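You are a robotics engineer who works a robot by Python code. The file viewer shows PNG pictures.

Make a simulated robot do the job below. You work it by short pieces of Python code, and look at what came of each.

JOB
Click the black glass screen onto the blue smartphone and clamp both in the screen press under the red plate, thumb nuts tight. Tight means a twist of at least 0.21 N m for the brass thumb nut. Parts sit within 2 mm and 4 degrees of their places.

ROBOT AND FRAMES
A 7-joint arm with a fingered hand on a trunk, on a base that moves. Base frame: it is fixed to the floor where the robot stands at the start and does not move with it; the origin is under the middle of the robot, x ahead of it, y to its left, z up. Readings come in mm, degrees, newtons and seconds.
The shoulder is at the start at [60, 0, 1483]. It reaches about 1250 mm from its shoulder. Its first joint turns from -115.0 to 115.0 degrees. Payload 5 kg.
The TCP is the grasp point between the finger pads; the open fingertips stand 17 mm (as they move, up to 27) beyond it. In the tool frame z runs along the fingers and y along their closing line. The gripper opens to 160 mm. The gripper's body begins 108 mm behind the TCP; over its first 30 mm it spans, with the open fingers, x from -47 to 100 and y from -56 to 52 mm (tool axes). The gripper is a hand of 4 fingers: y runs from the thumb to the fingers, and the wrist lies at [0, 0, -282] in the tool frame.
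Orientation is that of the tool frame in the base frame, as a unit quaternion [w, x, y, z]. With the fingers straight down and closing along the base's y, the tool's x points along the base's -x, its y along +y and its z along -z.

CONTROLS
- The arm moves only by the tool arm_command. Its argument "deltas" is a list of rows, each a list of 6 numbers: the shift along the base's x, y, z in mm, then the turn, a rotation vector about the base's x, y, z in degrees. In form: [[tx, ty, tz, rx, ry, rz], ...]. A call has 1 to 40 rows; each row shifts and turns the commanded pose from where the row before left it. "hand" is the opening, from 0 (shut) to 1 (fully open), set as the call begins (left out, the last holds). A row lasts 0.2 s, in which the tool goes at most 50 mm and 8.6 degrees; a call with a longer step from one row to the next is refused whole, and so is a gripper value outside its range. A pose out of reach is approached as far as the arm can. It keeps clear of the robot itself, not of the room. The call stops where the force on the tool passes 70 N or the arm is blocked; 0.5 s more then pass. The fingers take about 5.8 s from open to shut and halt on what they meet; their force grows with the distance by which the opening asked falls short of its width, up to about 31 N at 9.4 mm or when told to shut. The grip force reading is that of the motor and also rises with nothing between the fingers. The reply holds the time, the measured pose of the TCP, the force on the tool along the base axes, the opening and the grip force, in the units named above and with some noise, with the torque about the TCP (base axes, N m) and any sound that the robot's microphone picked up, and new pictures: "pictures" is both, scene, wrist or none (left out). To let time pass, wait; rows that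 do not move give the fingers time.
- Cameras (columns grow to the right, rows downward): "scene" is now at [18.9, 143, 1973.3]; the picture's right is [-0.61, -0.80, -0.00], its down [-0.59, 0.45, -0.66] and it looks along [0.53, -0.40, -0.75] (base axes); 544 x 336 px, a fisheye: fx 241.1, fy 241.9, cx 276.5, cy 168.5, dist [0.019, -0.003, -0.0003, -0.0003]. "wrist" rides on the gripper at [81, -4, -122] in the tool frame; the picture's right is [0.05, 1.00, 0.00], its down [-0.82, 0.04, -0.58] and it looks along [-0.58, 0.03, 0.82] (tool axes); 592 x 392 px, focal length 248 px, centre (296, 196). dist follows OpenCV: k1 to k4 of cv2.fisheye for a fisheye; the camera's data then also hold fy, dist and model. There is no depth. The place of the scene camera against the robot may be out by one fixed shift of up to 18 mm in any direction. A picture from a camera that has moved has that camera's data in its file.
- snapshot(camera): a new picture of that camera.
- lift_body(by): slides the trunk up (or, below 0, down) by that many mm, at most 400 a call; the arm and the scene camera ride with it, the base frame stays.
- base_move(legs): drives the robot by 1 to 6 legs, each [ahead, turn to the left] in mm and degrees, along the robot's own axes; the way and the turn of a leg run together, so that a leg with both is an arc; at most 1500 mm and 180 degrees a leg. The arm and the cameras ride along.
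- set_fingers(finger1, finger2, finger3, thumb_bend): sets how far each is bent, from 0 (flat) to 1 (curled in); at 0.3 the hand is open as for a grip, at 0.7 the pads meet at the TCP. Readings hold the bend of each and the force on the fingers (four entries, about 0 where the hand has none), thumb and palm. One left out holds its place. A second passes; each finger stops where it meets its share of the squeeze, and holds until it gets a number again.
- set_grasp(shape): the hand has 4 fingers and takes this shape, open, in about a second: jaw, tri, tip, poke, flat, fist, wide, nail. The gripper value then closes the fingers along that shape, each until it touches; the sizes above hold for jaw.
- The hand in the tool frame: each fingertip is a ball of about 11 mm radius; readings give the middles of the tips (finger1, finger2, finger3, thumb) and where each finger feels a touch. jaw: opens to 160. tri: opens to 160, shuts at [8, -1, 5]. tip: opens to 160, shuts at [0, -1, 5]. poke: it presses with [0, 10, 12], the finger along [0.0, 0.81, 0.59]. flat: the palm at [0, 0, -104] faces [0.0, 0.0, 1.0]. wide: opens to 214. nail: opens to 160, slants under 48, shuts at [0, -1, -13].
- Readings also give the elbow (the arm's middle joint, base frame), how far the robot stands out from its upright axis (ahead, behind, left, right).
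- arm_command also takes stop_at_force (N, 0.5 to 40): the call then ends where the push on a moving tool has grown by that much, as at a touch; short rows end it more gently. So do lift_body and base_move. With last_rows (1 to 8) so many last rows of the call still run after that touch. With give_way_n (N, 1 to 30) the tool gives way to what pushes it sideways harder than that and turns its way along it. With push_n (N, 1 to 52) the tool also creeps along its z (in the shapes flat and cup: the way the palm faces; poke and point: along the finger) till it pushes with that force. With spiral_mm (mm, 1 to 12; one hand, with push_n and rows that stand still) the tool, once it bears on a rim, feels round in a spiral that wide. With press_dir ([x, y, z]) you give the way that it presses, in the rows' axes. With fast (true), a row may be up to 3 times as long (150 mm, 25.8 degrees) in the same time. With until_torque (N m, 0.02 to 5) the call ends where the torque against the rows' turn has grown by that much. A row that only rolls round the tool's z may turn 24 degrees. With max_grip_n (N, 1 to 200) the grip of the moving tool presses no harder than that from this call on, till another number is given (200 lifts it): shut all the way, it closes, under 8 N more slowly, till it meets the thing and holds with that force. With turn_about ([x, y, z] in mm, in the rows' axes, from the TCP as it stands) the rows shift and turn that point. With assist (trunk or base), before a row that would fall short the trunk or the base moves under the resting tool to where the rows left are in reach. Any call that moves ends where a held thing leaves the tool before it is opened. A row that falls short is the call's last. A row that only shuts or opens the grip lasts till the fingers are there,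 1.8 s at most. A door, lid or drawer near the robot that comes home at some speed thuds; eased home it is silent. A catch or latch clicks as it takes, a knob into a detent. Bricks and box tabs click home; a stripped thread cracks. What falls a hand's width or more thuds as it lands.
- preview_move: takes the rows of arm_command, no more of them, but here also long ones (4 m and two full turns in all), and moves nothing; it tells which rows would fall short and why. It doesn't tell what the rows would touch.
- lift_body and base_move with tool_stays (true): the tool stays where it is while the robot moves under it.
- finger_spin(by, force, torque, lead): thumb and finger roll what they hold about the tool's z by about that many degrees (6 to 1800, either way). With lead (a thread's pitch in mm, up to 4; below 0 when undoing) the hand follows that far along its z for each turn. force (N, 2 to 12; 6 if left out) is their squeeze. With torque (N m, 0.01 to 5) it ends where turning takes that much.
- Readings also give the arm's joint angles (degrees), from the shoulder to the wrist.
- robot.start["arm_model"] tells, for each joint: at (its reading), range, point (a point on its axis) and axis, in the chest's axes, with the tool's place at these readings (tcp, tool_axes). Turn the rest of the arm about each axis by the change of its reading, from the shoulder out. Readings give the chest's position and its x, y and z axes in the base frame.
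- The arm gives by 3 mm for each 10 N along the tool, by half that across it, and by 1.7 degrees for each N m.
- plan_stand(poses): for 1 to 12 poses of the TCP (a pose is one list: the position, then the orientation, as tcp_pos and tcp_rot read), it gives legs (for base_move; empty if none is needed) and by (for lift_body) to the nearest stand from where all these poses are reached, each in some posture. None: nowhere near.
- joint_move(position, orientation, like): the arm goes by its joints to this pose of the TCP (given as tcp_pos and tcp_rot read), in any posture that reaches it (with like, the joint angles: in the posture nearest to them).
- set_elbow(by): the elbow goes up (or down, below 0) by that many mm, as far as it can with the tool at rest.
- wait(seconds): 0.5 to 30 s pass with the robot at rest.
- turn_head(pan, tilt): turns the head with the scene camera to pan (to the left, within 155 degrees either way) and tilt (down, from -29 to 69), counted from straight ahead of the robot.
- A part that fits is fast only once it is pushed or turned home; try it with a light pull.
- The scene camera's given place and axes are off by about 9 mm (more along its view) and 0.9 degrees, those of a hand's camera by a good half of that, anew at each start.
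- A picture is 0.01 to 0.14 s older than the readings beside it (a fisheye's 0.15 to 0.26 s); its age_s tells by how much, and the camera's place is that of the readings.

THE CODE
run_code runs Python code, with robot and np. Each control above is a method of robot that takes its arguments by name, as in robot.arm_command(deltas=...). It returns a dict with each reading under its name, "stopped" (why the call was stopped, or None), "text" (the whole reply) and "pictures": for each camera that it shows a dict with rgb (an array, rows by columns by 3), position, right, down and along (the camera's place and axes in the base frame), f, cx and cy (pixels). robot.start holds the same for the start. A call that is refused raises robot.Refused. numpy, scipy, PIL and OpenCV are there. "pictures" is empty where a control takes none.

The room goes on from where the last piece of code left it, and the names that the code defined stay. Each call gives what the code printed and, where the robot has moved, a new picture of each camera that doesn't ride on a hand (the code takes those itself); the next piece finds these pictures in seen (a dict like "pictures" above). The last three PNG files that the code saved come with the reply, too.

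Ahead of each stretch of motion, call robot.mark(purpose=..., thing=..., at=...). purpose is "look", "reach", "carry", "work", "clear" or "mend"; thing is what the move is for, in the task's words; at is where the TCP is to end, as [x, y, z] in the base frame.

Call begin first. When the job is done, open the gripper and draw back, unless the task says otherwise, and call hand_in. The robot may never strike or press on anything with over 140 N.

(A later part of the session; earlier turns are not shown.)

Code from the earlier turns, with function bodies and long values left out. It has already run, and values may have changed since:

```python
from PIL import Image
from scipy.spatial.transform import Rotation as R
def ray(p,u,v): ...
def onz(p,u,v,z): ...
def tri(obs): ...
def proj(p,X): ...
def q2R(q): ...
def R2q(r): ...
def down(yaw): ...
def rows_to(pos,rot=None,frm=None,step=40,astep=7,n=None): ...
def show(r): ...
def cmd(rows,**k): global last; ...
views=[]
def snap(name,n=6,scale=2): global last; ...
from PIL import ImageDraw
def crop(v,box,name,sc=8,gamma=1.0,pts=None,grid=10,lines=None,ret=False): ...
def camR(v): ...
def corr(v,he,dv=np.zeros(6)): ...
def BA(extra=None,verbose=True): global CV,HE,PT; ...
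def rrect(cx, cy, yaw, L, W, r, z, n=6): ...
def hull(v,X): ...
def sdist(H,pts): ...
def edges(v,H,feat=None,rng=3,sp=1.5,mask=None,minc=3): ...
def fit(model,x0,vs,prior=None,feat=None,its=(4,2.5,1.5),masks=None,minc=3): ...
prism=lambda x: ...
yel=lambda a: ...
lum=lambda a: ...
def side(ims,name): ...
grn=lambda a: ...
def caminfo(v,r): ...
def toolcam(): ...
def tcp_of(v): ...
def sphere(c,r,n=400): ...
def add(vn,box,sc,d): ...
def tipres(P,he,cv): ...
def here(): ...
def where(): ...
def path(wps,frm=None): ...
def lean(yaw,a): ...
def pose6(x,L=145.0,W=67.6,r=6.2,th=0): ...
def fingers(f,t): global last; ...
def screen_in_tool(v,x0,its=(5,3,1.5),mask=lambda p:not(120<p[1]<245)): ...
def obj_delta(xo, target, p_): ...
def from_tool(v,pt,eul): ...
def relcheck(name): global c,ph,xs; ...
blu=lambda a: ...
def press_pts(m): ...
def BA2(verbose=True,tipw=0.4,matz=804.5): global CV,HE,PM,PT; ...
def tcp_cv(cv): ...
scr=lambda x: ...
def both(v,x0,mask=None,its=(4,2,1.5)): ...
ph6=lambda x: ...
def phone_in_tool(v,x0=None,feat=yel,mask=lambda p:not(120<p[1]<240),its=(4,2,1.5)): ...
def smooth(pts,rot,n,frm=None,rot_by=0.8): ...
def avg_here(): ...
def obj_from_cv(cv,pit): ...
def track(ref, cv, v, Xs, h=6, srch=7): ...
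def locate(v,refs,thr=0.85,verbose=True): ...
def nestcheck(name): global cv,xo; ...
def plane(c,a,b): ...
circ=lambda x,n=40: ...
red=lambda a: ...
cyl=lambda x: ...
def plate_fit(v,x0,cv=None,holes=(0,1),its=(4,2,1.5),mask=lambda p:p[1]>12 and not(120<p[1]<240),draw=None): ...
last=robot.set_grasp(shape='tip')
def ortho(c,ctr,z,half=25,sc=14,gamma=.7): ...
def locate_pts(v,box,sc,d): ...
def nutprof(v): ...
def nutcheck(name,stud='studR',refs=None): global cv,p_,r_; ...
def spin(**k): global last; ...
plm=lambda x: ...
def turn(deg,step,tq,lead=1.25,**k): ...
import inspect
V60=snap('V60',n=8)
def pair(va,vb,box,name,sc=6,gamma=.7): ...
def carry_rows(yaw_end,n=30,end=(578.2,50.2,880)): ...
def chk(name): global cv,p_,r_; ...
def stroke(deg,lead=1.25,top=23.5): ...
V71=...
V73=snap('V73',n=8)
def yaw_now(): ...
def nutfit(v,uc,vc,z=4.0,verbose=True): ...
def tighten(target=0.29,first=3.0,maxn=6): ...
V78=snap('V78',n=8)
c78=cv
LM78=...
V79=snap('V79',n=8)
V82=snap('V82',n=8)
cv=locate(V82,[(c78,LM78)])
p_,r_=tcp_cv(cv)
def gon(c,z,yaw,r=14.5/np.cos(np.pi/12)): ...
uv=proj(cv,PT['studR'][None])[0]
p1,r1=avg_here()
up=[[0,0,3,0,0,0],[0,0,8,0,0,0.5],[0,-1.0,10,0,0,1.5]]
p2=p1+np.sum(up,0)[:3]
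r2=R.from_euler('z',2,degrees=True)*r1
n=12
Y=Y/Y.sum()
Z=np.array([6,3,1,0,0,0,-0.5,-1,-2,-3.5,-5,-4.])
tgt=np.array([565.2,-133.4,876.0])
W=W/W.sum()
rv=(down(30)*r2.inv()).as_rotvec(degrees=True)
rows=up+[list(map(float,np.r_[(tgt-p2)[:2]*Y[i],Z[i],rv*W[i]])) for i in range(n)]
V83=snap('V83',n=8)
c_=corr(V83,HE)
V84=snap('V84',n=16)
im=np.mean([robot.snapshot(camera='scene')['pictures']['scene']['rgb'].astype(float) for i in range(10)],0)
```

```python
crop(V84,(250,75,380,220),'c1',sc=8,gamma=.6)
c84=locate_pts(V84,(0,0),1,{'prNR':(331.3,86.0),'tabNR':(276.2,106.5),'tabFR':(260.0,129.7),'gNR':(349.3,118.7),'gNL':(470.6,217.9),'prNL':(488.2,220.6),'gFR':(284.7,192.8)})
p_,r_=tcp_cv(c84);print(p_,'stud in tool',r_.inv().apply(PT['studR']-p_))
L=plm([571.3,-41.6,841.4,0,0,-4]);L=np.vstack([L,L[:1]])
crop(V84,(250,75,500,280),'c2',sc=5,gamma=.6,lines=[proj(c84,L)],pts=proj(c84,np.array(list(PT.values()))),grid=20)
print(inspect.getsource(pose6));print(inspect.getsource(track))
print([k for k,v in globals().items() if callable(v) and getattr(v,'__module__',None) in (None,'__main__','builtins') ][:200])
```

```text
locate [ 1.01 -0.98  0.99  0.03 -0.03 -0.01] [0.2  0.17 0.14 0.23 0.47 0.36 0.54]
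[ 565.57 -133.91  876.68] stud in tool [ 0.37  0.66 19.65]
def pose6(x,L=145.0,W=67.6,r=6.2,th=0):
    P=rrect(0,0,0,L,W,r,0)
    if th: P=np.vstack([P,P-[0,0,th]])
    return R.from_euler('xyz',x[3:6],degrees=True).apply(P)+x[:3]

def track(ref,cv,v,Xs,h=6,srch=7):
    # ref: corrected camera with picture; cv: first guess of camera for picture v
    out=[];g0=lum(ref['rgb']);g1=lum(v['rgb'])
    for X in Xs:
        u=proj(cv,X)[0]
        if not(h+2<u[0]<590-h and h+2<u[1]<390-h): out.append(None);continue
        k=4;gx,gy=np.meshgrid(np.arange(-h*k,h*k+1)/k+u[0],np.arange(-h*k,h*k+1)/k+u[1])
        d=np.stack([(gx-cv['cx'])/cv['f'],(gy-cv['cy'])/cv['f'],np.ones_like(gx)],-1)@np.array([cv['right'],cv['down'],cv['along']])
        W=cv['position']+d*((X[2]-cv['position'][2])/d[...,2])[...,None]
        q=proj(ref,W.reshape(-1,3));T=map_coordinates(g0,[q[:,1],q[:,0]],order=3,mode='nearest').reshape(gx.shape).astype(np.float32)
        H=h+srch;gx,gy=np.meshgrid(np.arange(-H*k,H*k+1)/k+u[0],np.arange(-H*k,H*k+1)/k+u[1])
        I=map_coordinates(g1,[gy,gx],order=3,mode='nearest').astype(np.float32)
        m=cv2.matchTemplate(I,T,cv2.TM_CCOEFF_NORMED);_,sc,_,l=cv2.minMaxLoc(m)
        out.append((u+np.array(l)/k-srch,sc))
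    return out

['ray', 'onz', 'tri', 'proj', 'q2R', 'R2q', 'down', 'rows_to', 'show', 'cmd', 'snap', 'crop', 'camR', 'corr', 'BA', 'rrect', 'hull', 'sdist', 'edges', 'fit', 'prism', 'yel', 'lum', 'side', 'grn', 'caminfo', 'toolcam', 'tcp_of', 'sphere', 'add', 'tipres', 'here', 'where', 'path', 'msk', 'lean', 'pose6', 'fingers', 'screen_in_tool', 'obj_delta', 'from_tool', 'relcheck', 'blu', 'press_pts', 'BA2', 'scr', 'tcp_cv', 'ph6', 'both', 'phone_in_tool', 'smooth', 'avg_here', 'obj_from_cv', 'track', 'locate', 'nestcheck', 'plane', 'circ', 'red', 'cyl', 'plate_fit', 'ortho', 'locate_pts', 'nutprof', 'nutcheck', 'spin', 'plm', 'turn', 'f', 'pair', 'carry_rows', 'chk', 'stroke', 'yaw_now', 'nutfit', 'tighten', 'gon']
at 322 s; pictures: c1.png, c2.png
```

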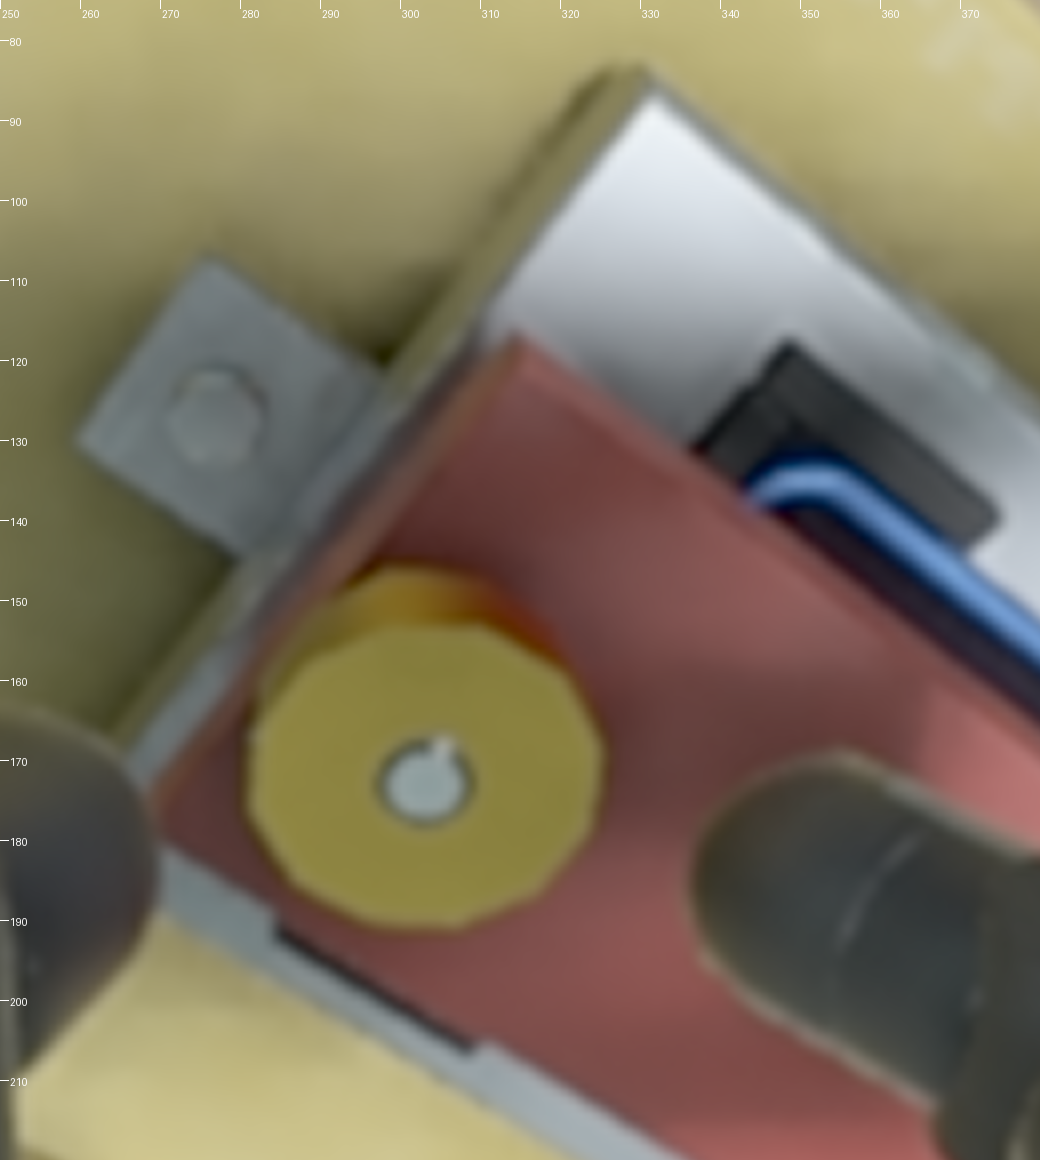

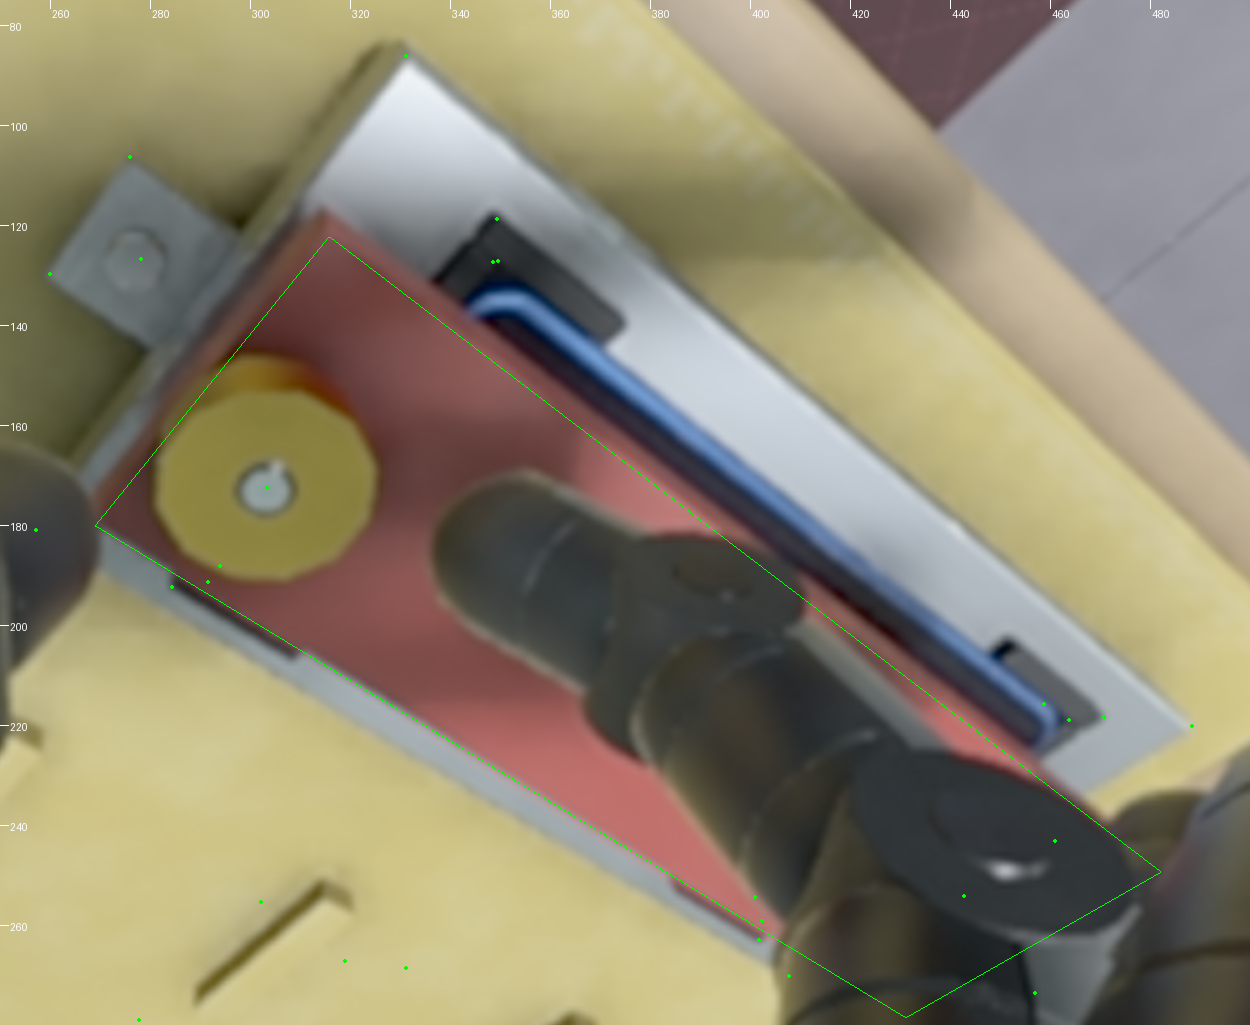

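```python
VV={v['name']:v for v in views}
names=['v52','v53','v54','v55','v56','v57','V60','V71','V72','V73','V77','V78','V79','V80','V82']
ims=[]
for n in names:
    v=VV[n];im=crop(v,(275,155,331,211),'',sc=4.2,gamma=.6,grid=0,ret=True);ImageDraw.Draw(im).text((2,2),n,fill='white');ims.append(im)
    rd=v.get('rd');print(n,np.array(nutprof(v))[:,0].tolist(), (rd['time'],rd['tcp_pos'],rd['ft_force'],rd['ft_torque'],rd.get('touch'),rd['stopped']) if rd else '')
W_=ims[0].width;M=Image.new('RGB',(W_*5,W_*3))
for i,im in enumerate(ims): M.paste(im,(i%5*W_,i//5*W_))
M.save('c1.png')
Image.fromarray(VV['v57']['rgb'].clip(0,255).astype(np.uint8)).resize((1184,784),Image.LANCZOS).save('c2.png')
for n in ('v24','v25','v26','v27','v28','v30','v31','v32','v33'):
    rd=VV[n]['rd'];print(n,rd['time'],rd['tcp_pos'],rd['ft_force'],rd['ft_torque'],rd['gripper_width'],rd['finger forces'],rd['stopped'],rd.get('heard'))
```

```text
v52 [152.8, 156.6, 164.3, 179.2, 184.8, 189.8, 202.6] (122.4, [565.4, -134.5, 863.9], [0.5, -1.5, -2.1], [-0.05, -0.06, -0.02], [None, [-0.3, 13.9, 6.3], None, [-0.1, -13.6, 4.4]], "stopped in row 5: the force on the tool changed by as much as was asked; the commanded pose now lies on the row's line, as far along as the tool got")
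v53 [150.9, 156.4, 158.8, 166.6, 181.5, 188.0, 191.5, 204.3] (139.9, [566.2, -134.4, 863.6], [-0.2, -0.3, -0.9], [-0.02, 0.05, -0.01], None, None)
v54 [152.0, 156.4, 163.1, 178.2, 181.8, 188.5, 202.8, 208.5] (210.8, [564.2, -134.4, 860.0], [1.2, -0.8, 0.0], [0.01, 0.0, -0.05], [None, [0.4, 14.0, 7.6], None, [-1.0, -17.6, 6.1]], 'it has come off its thread and is still held')
v55 [151.5, 157.1, 164.6, 179.7, 182.3, 189.5, 196.5, 203.2] (216.6, [564.7, -131.7, 859.8], [1.4, 5.4, 0.6], [0.03, 0.0, 0.11], [None, [-0.7, 12.3, 5.9], None, [0.4, -16.6, 4.1]], None)
v56 [150.9, 157.5, 165.0, 179.9, 182.4, 190.2, 203.7] (220.4, [565.2, -132.3, 859.5], [2.4, 2.0, 0.0], [0.03, 0.02, 0.07], [None, [0.2, 14.2, 7.4], None, [-0.3, -15.0, 4.1]], None)
v57 [151.9, 157.7, 164.8, 180.4, 190.4, 204.3, 207.5] (224.6, [566.3, -132.9, 858.8], [5.3, 3.6, -0.9], [0.07, 0.02, 0.08], [None, [-0.2, 13.8, 6.9], None, [0.0, -15.1, 4.5]], None)
V60 [152.4, 157.4, 164.4, 182.0, 189.3, 197.2, 203.3, 207.3] 
V71 [152.7, 158.3, 165.3, 181.8, 189.5, 191.8, 204.9] 
V72 [159.4, 167.1, 183.1, 190.3, 192.6, 205.8, 208.7] 
V73 [156.2, 160.2, 167.9, 182.5, 184.7, 192.3, 200.9, 206.1] 
V77 [152.6, 158.1, 165.3, 180.3, 182.6, 190.2, 203.7, 206.4, 208.8] 
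V78 [153.2, 158.5, 165.4, 180.4, 182.8, 190.3, 204.3, 206.9, 209.3] 
V79 [152.4, 158.7, 165.9, 180.5, 183.2, 190.3, 204.0, 206.7, 209.1] 
V80 [153.3, 158.7, 166.1, 181.0, 184.7, 190.5, 204.4, 207.0, 209.3] 
V82 [153.0, 156.5, 158.7, 166.2, 181.0, 184.1, 190.8, 204.7, 208.1] 
v24 43.6 [700.6, -1.5, 846.9] [0.0, -0.2, -0.3] [0.0, 0.01, 0.0] 21.1 [0.0, 0.0, 0.1, 0.0, 0.1, 0.0] None None
v25 45.7 [701.6, -1.0, 839.2] [0.2, 1.2, 16.2] [0.03, 0.14, -0.03] 21.7 [0.5, 5.5, 0.4, 0.1, 9.9, 0.0] None snap
v26 48.9 [700.8, -1.7, 844.3] [0.5, 1.0, -0.1] [0.02, 0.03, 0.01] 84.8 [0.1, 0.0, 0.0, 0.0, 0.0, 0.0] None None
v27 51.5 [700.9, -1.0, 824.1] [0.7, 0.0, -0.4] [-0.02, -0.02, 0.05] 67.1 [4.1, 4.0, 4.4, 0.0, 13.1, 0.1] None None
v28 53.0 [678.8, -33.0, 849.4] [0.5, -0.3, 0.3] [0.04, -0.01, -0.03] 31.3 [0.0, 0.0, 0.0, 0.1, 0.1, 0.1] stopped in row 6: the held thing left the tool; the commanded pose is now the measured one pop
v30 57.5 [698.4, 0.5, 843.5] [0.4, 0.6, -0.6] [0.01, -0.02, -0.01] 92.3 [0.0, 0.1, 0.1, 0.0, 0.1, 0.1] None None
v31 60.1 [694.0, -2.9, 831.8] [0.1, 0.0, -0.3] [-0.01, -0.01, 0.01] 75.2 [0.0, 0.0, 0.0, 0.0, 0.1, 0.0] None None
v32 65.4 [697.8, -1.7, 838.8] [-2.3, 1.2, 21.8] [-0.06, 0.22, -0.04] 21.0 [2.9, 1.2, 5.2, 0.0, 12.6, 0.0] None snap
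v33 72.5 [698.8, -3.0, 823.1] [-0.3, 1.0, 0.1] [0.02, 0.04, 0.01] 67.3 [3.5, 3.6, 3.6, 0.1, 11.5, 0.1] None None
at 322 s; pictures: c1.png, c2.png
```

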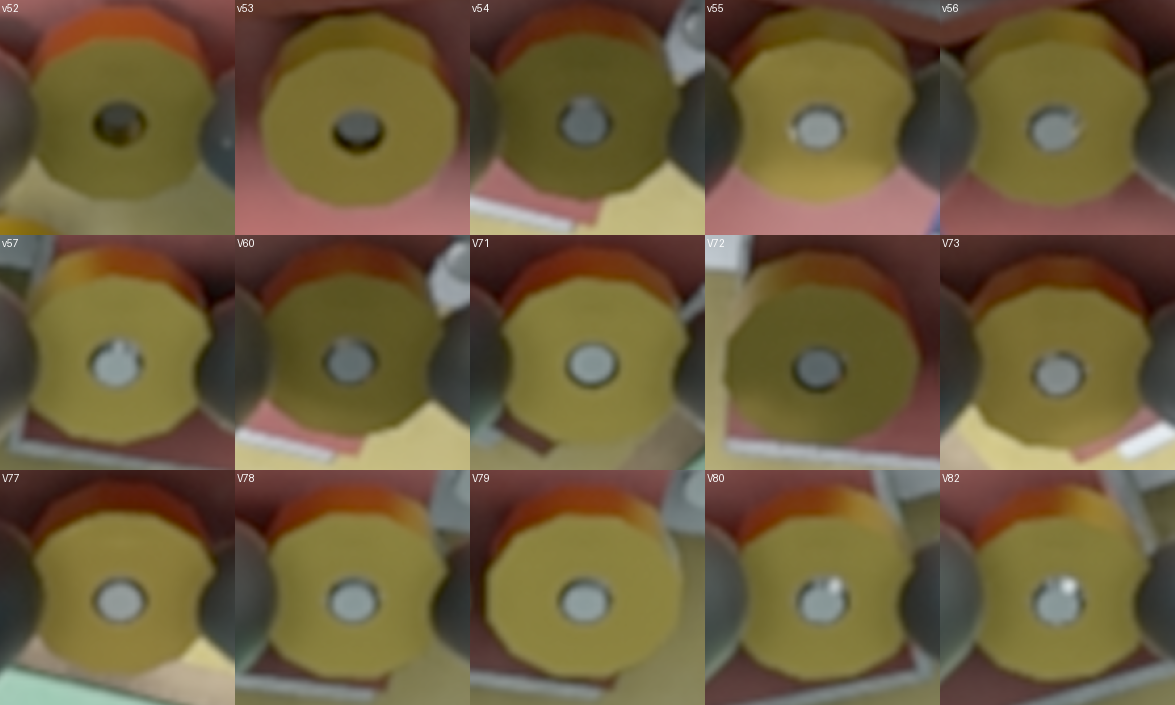

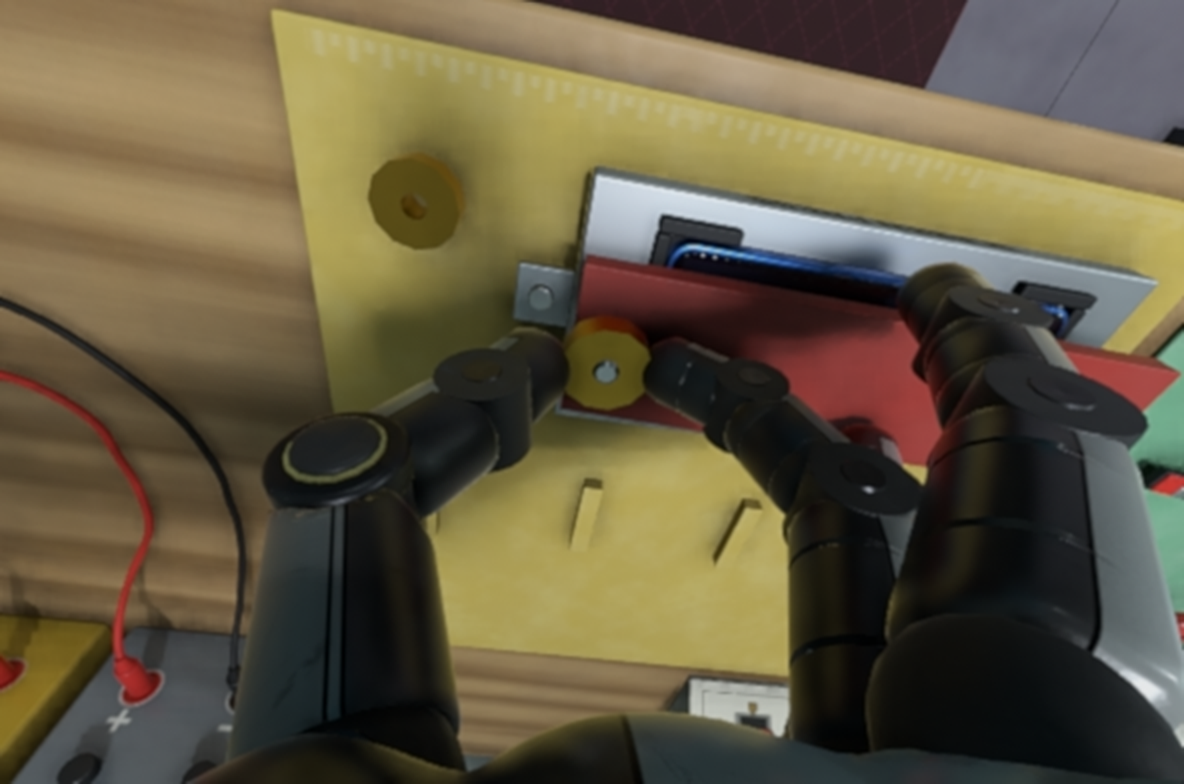

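```python
x_,yw=nutfit(V84,303.3,171.5,20.5)
p_,r_=tcp_cv(c84)
d=np.r_[PT['studR'][:2]-p_[:2],860.5-p_[2]];d[:2]*=0.7;print(d)
dy=float(np.clip(-x_[2],-8,8))+2.0
w=np.array([.3,.35,.25,.1])
cmd([list(map(float,np.r_[d*k,0,0,dy*k])) for k in w],stop_at_force=5);where()
LM84=[PT[k] for k in ('prNR','tabNR','tabFR','gNR','gNL','prNL','boltR')]+[onz(c84,*uv,z) for uv,z in (((315,254),812),((365,281),812),((90,261),804.3))]
V85=snap('V85',n=8)
cv=locate(V85,[(c84,LM84)]);c85=cv;p_,r_=tcp_cv(cv);print(p_,'stud in tool',r_.inv().apply(PT['studR']-p_))
uv=proj(cv,np.array([[*PT['studR'][:2],856.1]]))[0];nutfit(V85,uv[0],uv[1],p_[2]-856.1);
```

```text
V84 centre [-0.28  0.57] angle in tool 0.54 r 14.86 rms 0.08 yaw 29.96 nut yaw in base (mod 30) 29.42
[ -0.41   0.32 -16.18]
t 322.7 stop: None pos [565.5, -134.2, 861.0] eul [ 0.16 -0.28 31.21] F [0.1, 0.6, 1.1] T [0.04, 0.04, 0.0] w 41.2 gf 0.0 ff [0.0, 0.9, 0.0, 0.0, 0.1, 0.1]
   extra {'touch': [None, [4.2, 30.6, 18.4], None, None], "joints allow a turn about the tool's z of": [360.0, -150.0], 'heard': 'snap'}
  TCP [ 564.9  -133.75  860.41] [ 0.25 -0.27 31.16]
locate [-0.3  -0.31  1.07 -0.07 -0.05 -0.05] res [0.31 0.24 0.06 0.34 0.81 0.08 0.05 0.08]
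[ 564.77 -134.29  861.47] stud in tool [-0.6   0.59  4.45]
V85 centre [-1.53  0.57] angle in tool 1.27 r 14.87 rms 0.06 yaw 31.16 nut yaw in base (mod 30) 29.9
at 323 s; pictures: scene, V85.png
```

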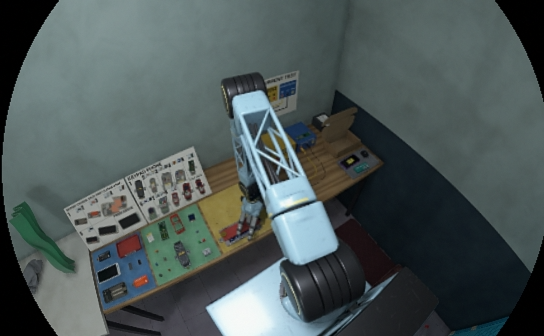

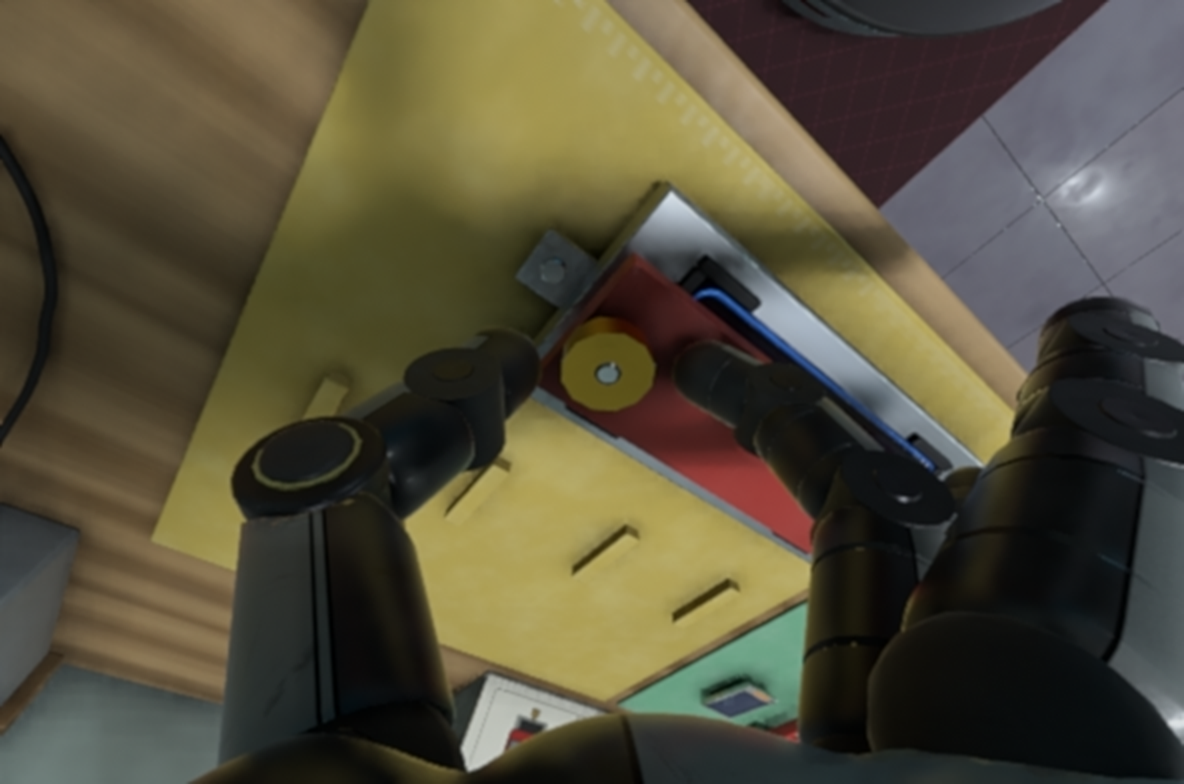

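```python
sounds=[(318.1,'pop'),(322.7,'snap')]
_cmd=cmd
def cmd(rows,**k):
    r=_cmd(rows,**k)
    if 'heard' in r: sounds.append((r['time'],r['heard']))
    return r
robot.mark(purpose='work',thing='first brass thumb nut (tighten)',at=[565.2,-133.4,860.2])
cmd([[0.1,0.3,0,0,0,0]]*2+[[0]*6]*3,hand=0,max_grip_n=26);print(last['fingertips'])
if last['grip_force']<20: cmd([[0]*6]*2)
V86=snap('V86',n=8);crop(V86,(220,120,390,240),'c1',sc=7,gamma=.6);nutfit(V86,303.2,185.3,4.2)
print(sounds)
```

```text
t 324.7 stop: None pos [565.9, -133.4, 858.4] eul [ 0.13 -0.39 31.32] F [2.5, -1.7, -0.1] T [0.03, 0.02, 0.05] w 26.3 gf 25.9 ff [0.1, 21.4, 0.0, 0.0, 23.9, 0.1]
   extra {'mean force': [1.88, -1.81, 0.06], 'touch': [None, [-1.1, 15.4, 5.3], None, [2.5, -14.0, 2.7]], "joints allow a turn about the tool's z of": [360.0, -150.0], 'heard': 'pop'}
[[29.7, 97.9, 2.5], [0.0, 21.9, 4.5], [-29.9, 97.4, 2.7], [0.0, -22.9, 2.8]]
V86 centre [-1.29  0.94] angle in tool 5.25 r 14.8 rms 0.076 yaw 31.14 nut yaw in base (mod 30) 25.88
[(318.1, 'pop'), (322.7, 'snap'), (324.7, 'pop')]
at 325 s; pictures: scene, V86.png, c1.png
```

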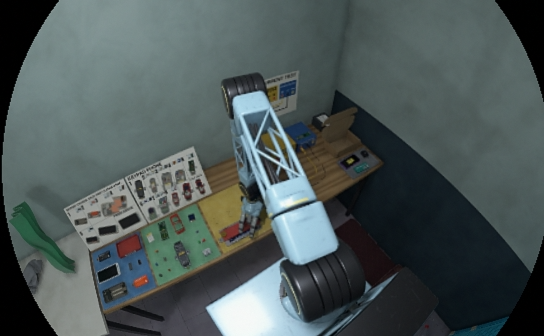

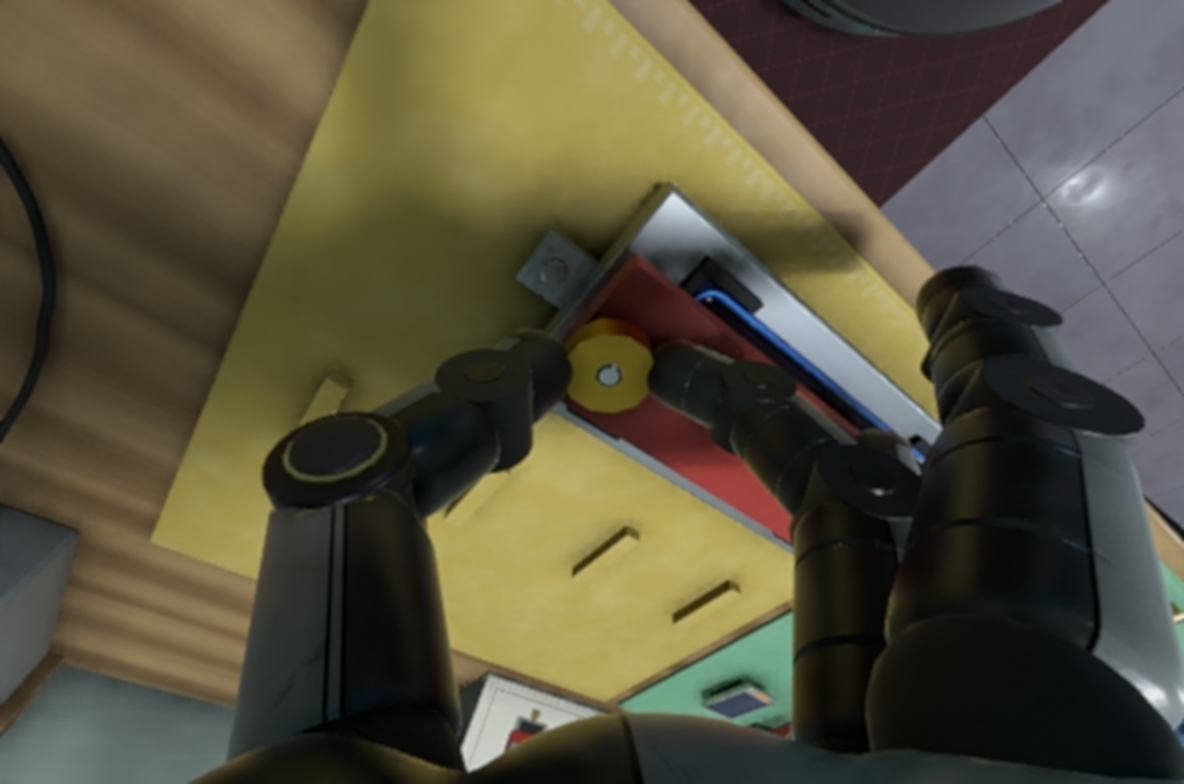

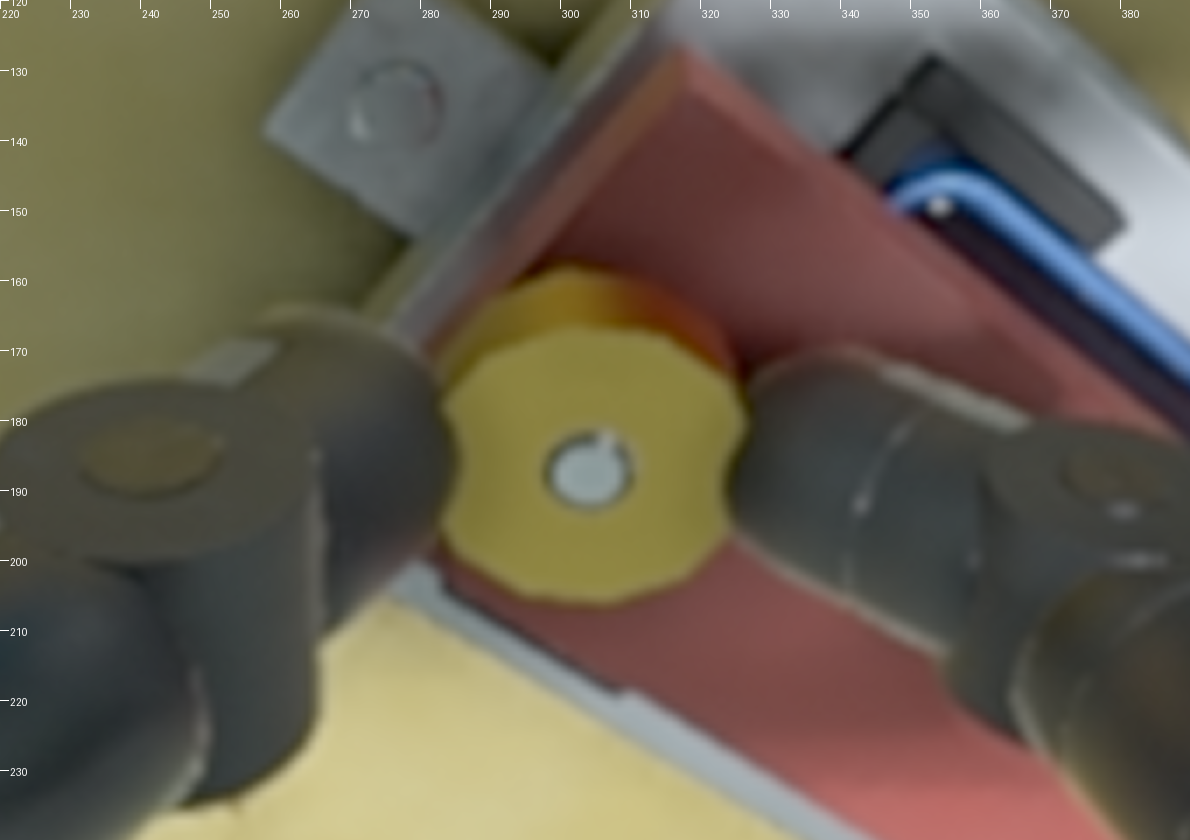

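```python
off=down(31).apply([-1.0,0.6,0]);off[2]=0
cmd([[0.01,-0.01,0.0,0,0,-3.5]]*20,turn_about=[float(x) for x in off],until_torque=0.18);where();print(last['fingertips'],last['joint angles'])
V87=snap('V87',n=8);crop(V87,(220,120,390,240),'c1',sc=7,gamma=.6);nutfit(V87,303.2,185.3,4.2)
print(sounds)
```

```text
t 330.6 stop: stopped in row 20: the torque grew by the amount asked; the commanded pose is now the measured one pos [565.8, -132.4, 859.2] eul [  0.18  -0.18 -36.94] F [-1.4, -0.9, 0.4] T [0.08, 0.02, 0.23] w 25.5 gf 26.2 ff [0.0, 23.2, 0.1, 0.0, 24.4, 0.0]
   extra {'touch': [None, [-1.3, 13.3, 5.0], None, [0.2, -14.3, 3.9]], "joints allow a turn about the tool's z of": [350.0, -210.0], 'heard': 'snap', 'stopped in row 20': 'the torque grew by the amount asked; the commanded pose is now the measured one'}
  TCP [ 563.78 -133.14  860.63] [  0.11  -0.29 -36.94]
[[30.4, 95.7, 3.8], [0.0, 21.9, 4.5], [-30.2, 95.2, 4.3], [-0.1, -23.8, 3.6]] [15.0, 71.7, 0.3, 109.6, 11.2, -1.6, -79.2]
V87 centre [-1.65  0.37] angle in tool 3.65 r 14.65 rms 0.107 yaw -36.94 nut yaw in base (mod 30) 19.41
[(318.1, 'pop'), (322.7, 'snap'), (324.7, 'pop'), (330.6, 'snap')]
at 331 s; pictures: scene, V87.png, c1.png
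```

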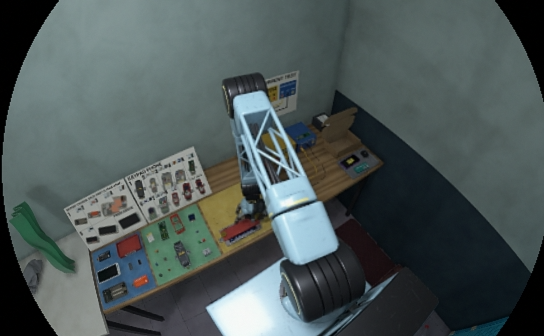

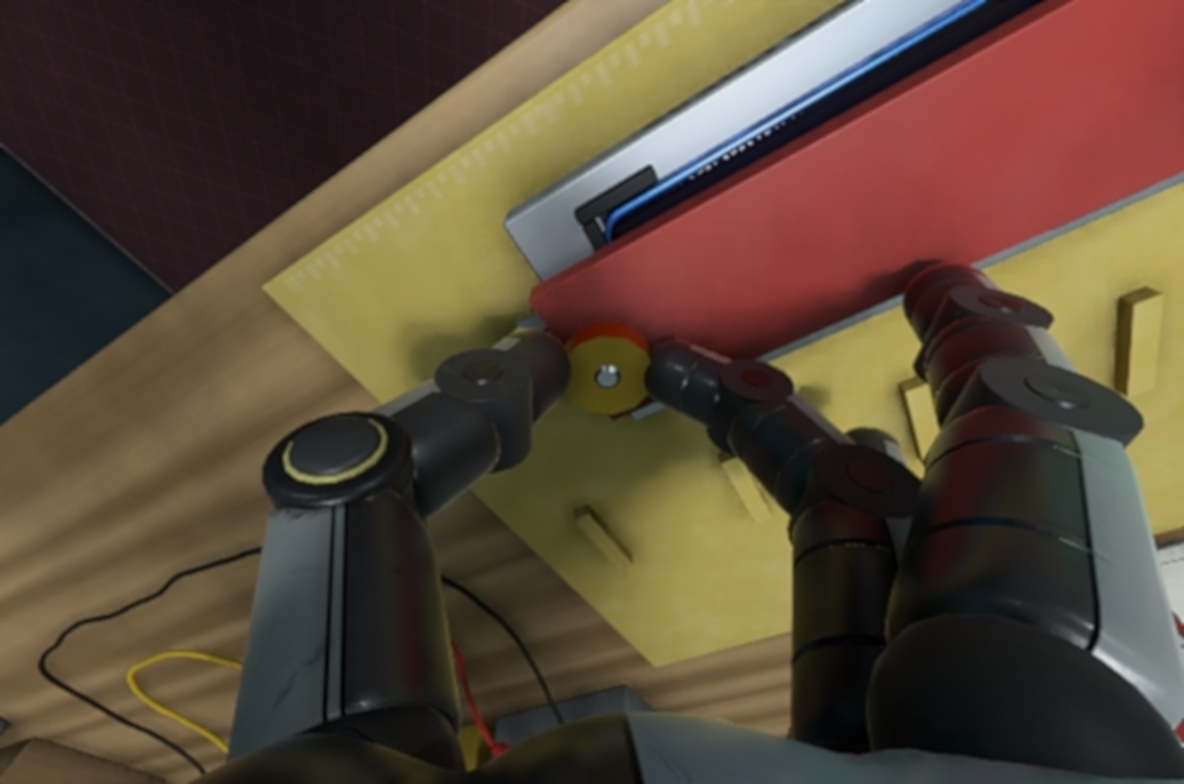

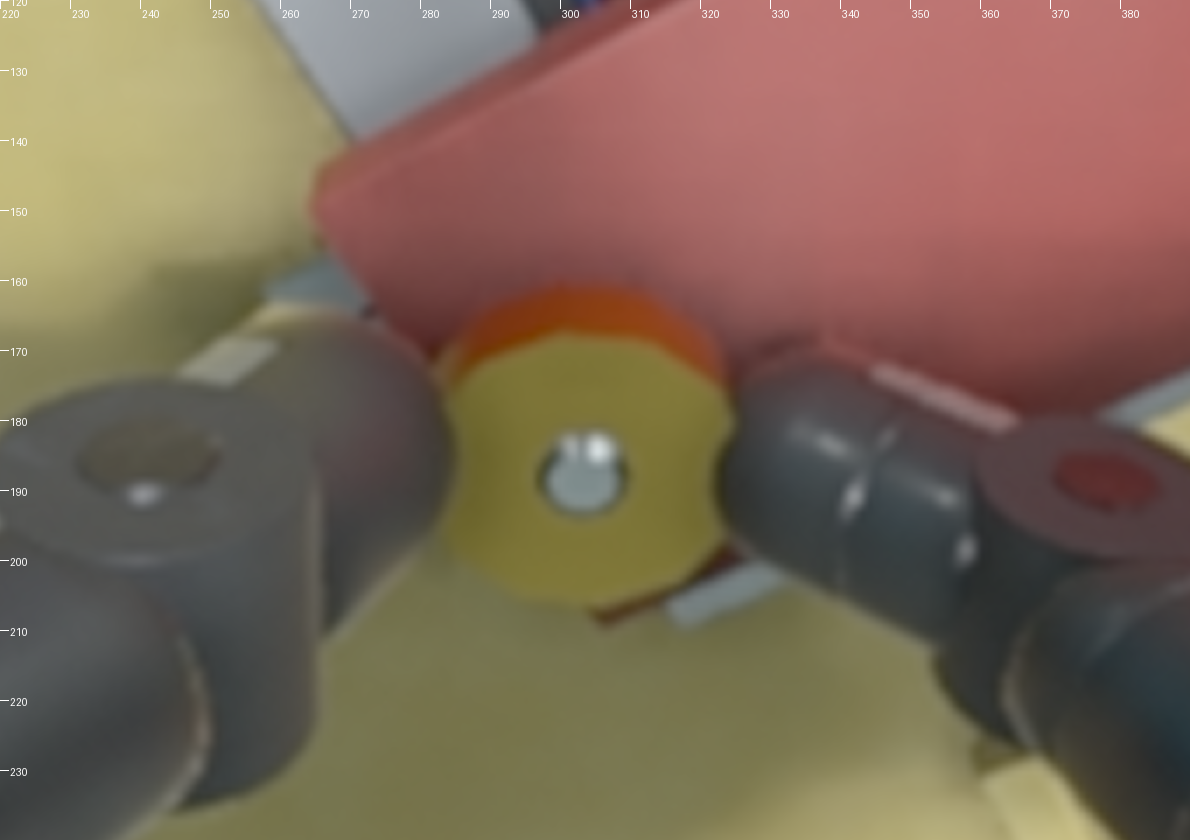

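```python
cmd([[0,0,0.05,0,0,-1.5]]*4,until_torque=0.3)
V88=snap('V88',n=8);crop(V88,(220,120,390,240),'c1',sc=7,gamma=.6);nutfit(V88,303.2,186.5,4.2)
print(sounds)
```

```text
t 331.7 stop: None pos [566.2, -132.7, 859.3] eul [  0.19  -0.17 -42.45] F [0.1, -0.7, 0.4] T [0.04, 0.02, 0.43] w 25.6 gf 26.8 ff [0.0, 26.4, 0.0, 0.0, 27.1, 0.1]
   extra {'touch': [None, [-1.2, 15.8, 5.1], None, [2.1, -15.3, 3.9]], "joints allow a turn about the tool's z of": [350.0, -220.0]}
V88 centre [-1.48  0.69] angle in tool -1.97 r 14.76 rms 0.044 yaw -42.44 nut yaw in base (mod 30) 19.54
[(318.1, 'pop'), (322.7, 'snap'), (324.7, 'pop'), (330.6, 'snap')]
at 332 s; pictures: scene, V88.png, c1.png
```

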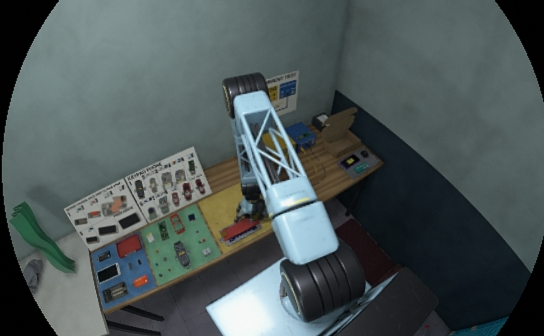

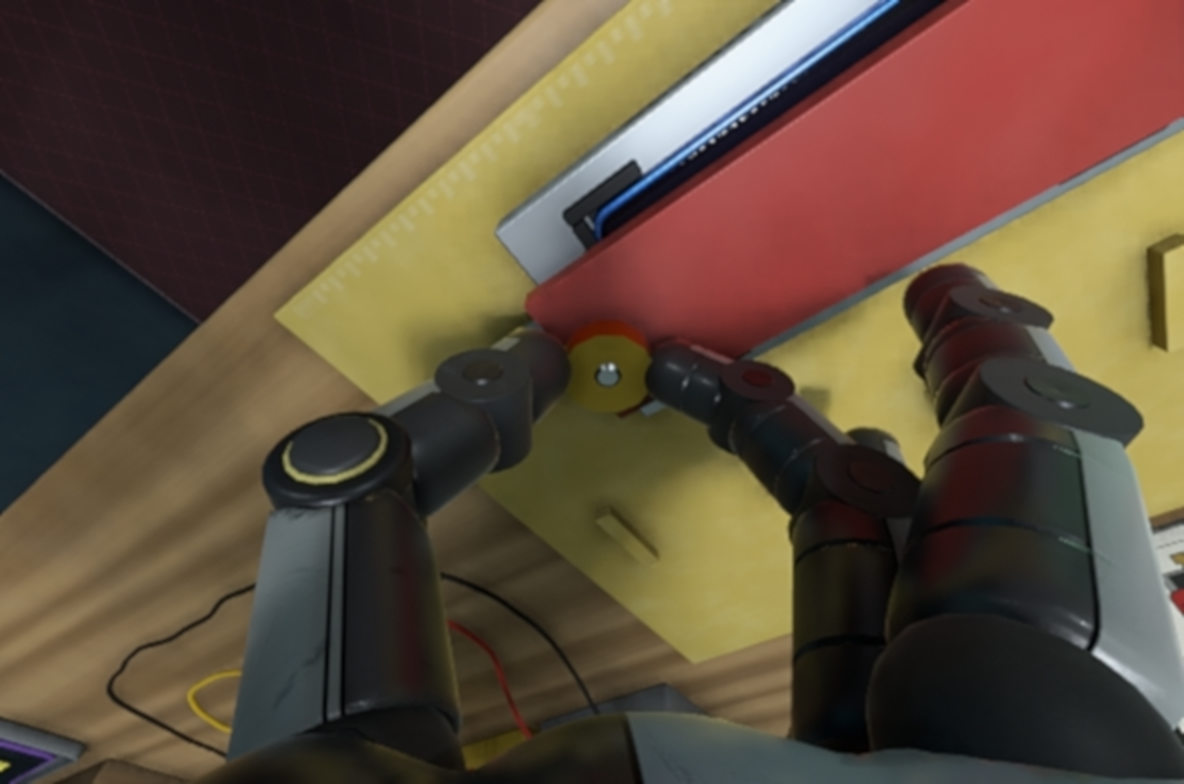

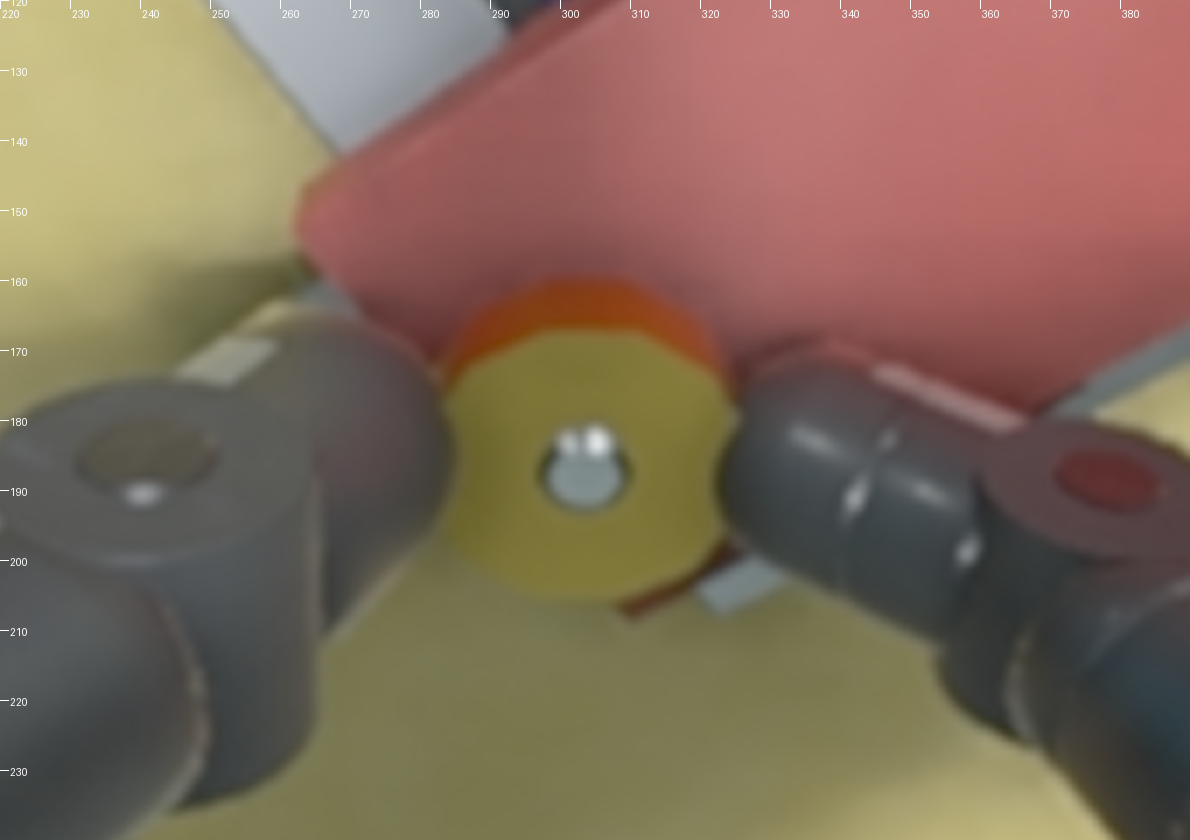

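```python
robot.mark(purpose='clear',thing='first brass thumb nut',at=[565.5,-133,862])
cmd([[0,0,0,0,0,0]]*3+[[0,0,0.5,0,0,0],[0,0,1.0,0,0,0],[0,0,1.0,0,0,0]],hand=0.26)
def listen(s):
    global last
    last=robot.wait(seconds=s)
    if 'heard' in last: sounds.append((last['time'],last['heard']))
    print('t',last['time'],last.get('heard'),last['gripper_width'],last['finger forces'])
for i in range(3): listen(2.5)
V89=snap('V89',n=8);crop(V89,(220,60,420,240),'c1',sc=6,gamma=.6);nutfit(V89,303.2,184.5,6.5)
print(sounds)
```

```text
t 334.2 stop: None pos [565.4, -132.8, 862.2] eul [  0.19  -0.17 -43.07] F [-0.3, 0.4, -0.8] T [-0.05, -0.02, 0.0] w 42.3 gf 0.0 ff [0.1, 0.1, 0.0, 0.1, 0.1, 0.1]
   extra {"joints allow a turn about the tool's z of": [350.0, -220.0], 'heard': 'pop'}
t 336.7 None 42.3 [0.1, 0.1, 0.0, 0.0, 0.0, 0.1]
t 339.2 None 42.3 [0.0, 0.0, 0.1, 0.1, 0.0, 0.0]
t 341.7 None 42.3 [0.0, 0.0, 0.1, 0.0, 0.0, 0.0]
V89 centre [-1.25  0.56] angle in tool -2.58 r 14.72 rms 0.084 yaw -43.06 nut yaw in base (mod 30) 19.52
[(318.1, 'pop'), (322.7, 'snap'), (324.7, 'pop'), (330.6, 'snap'), (334.2, 'pop')]
at 342 s; pictures: scene, V89.png, c1.png
```

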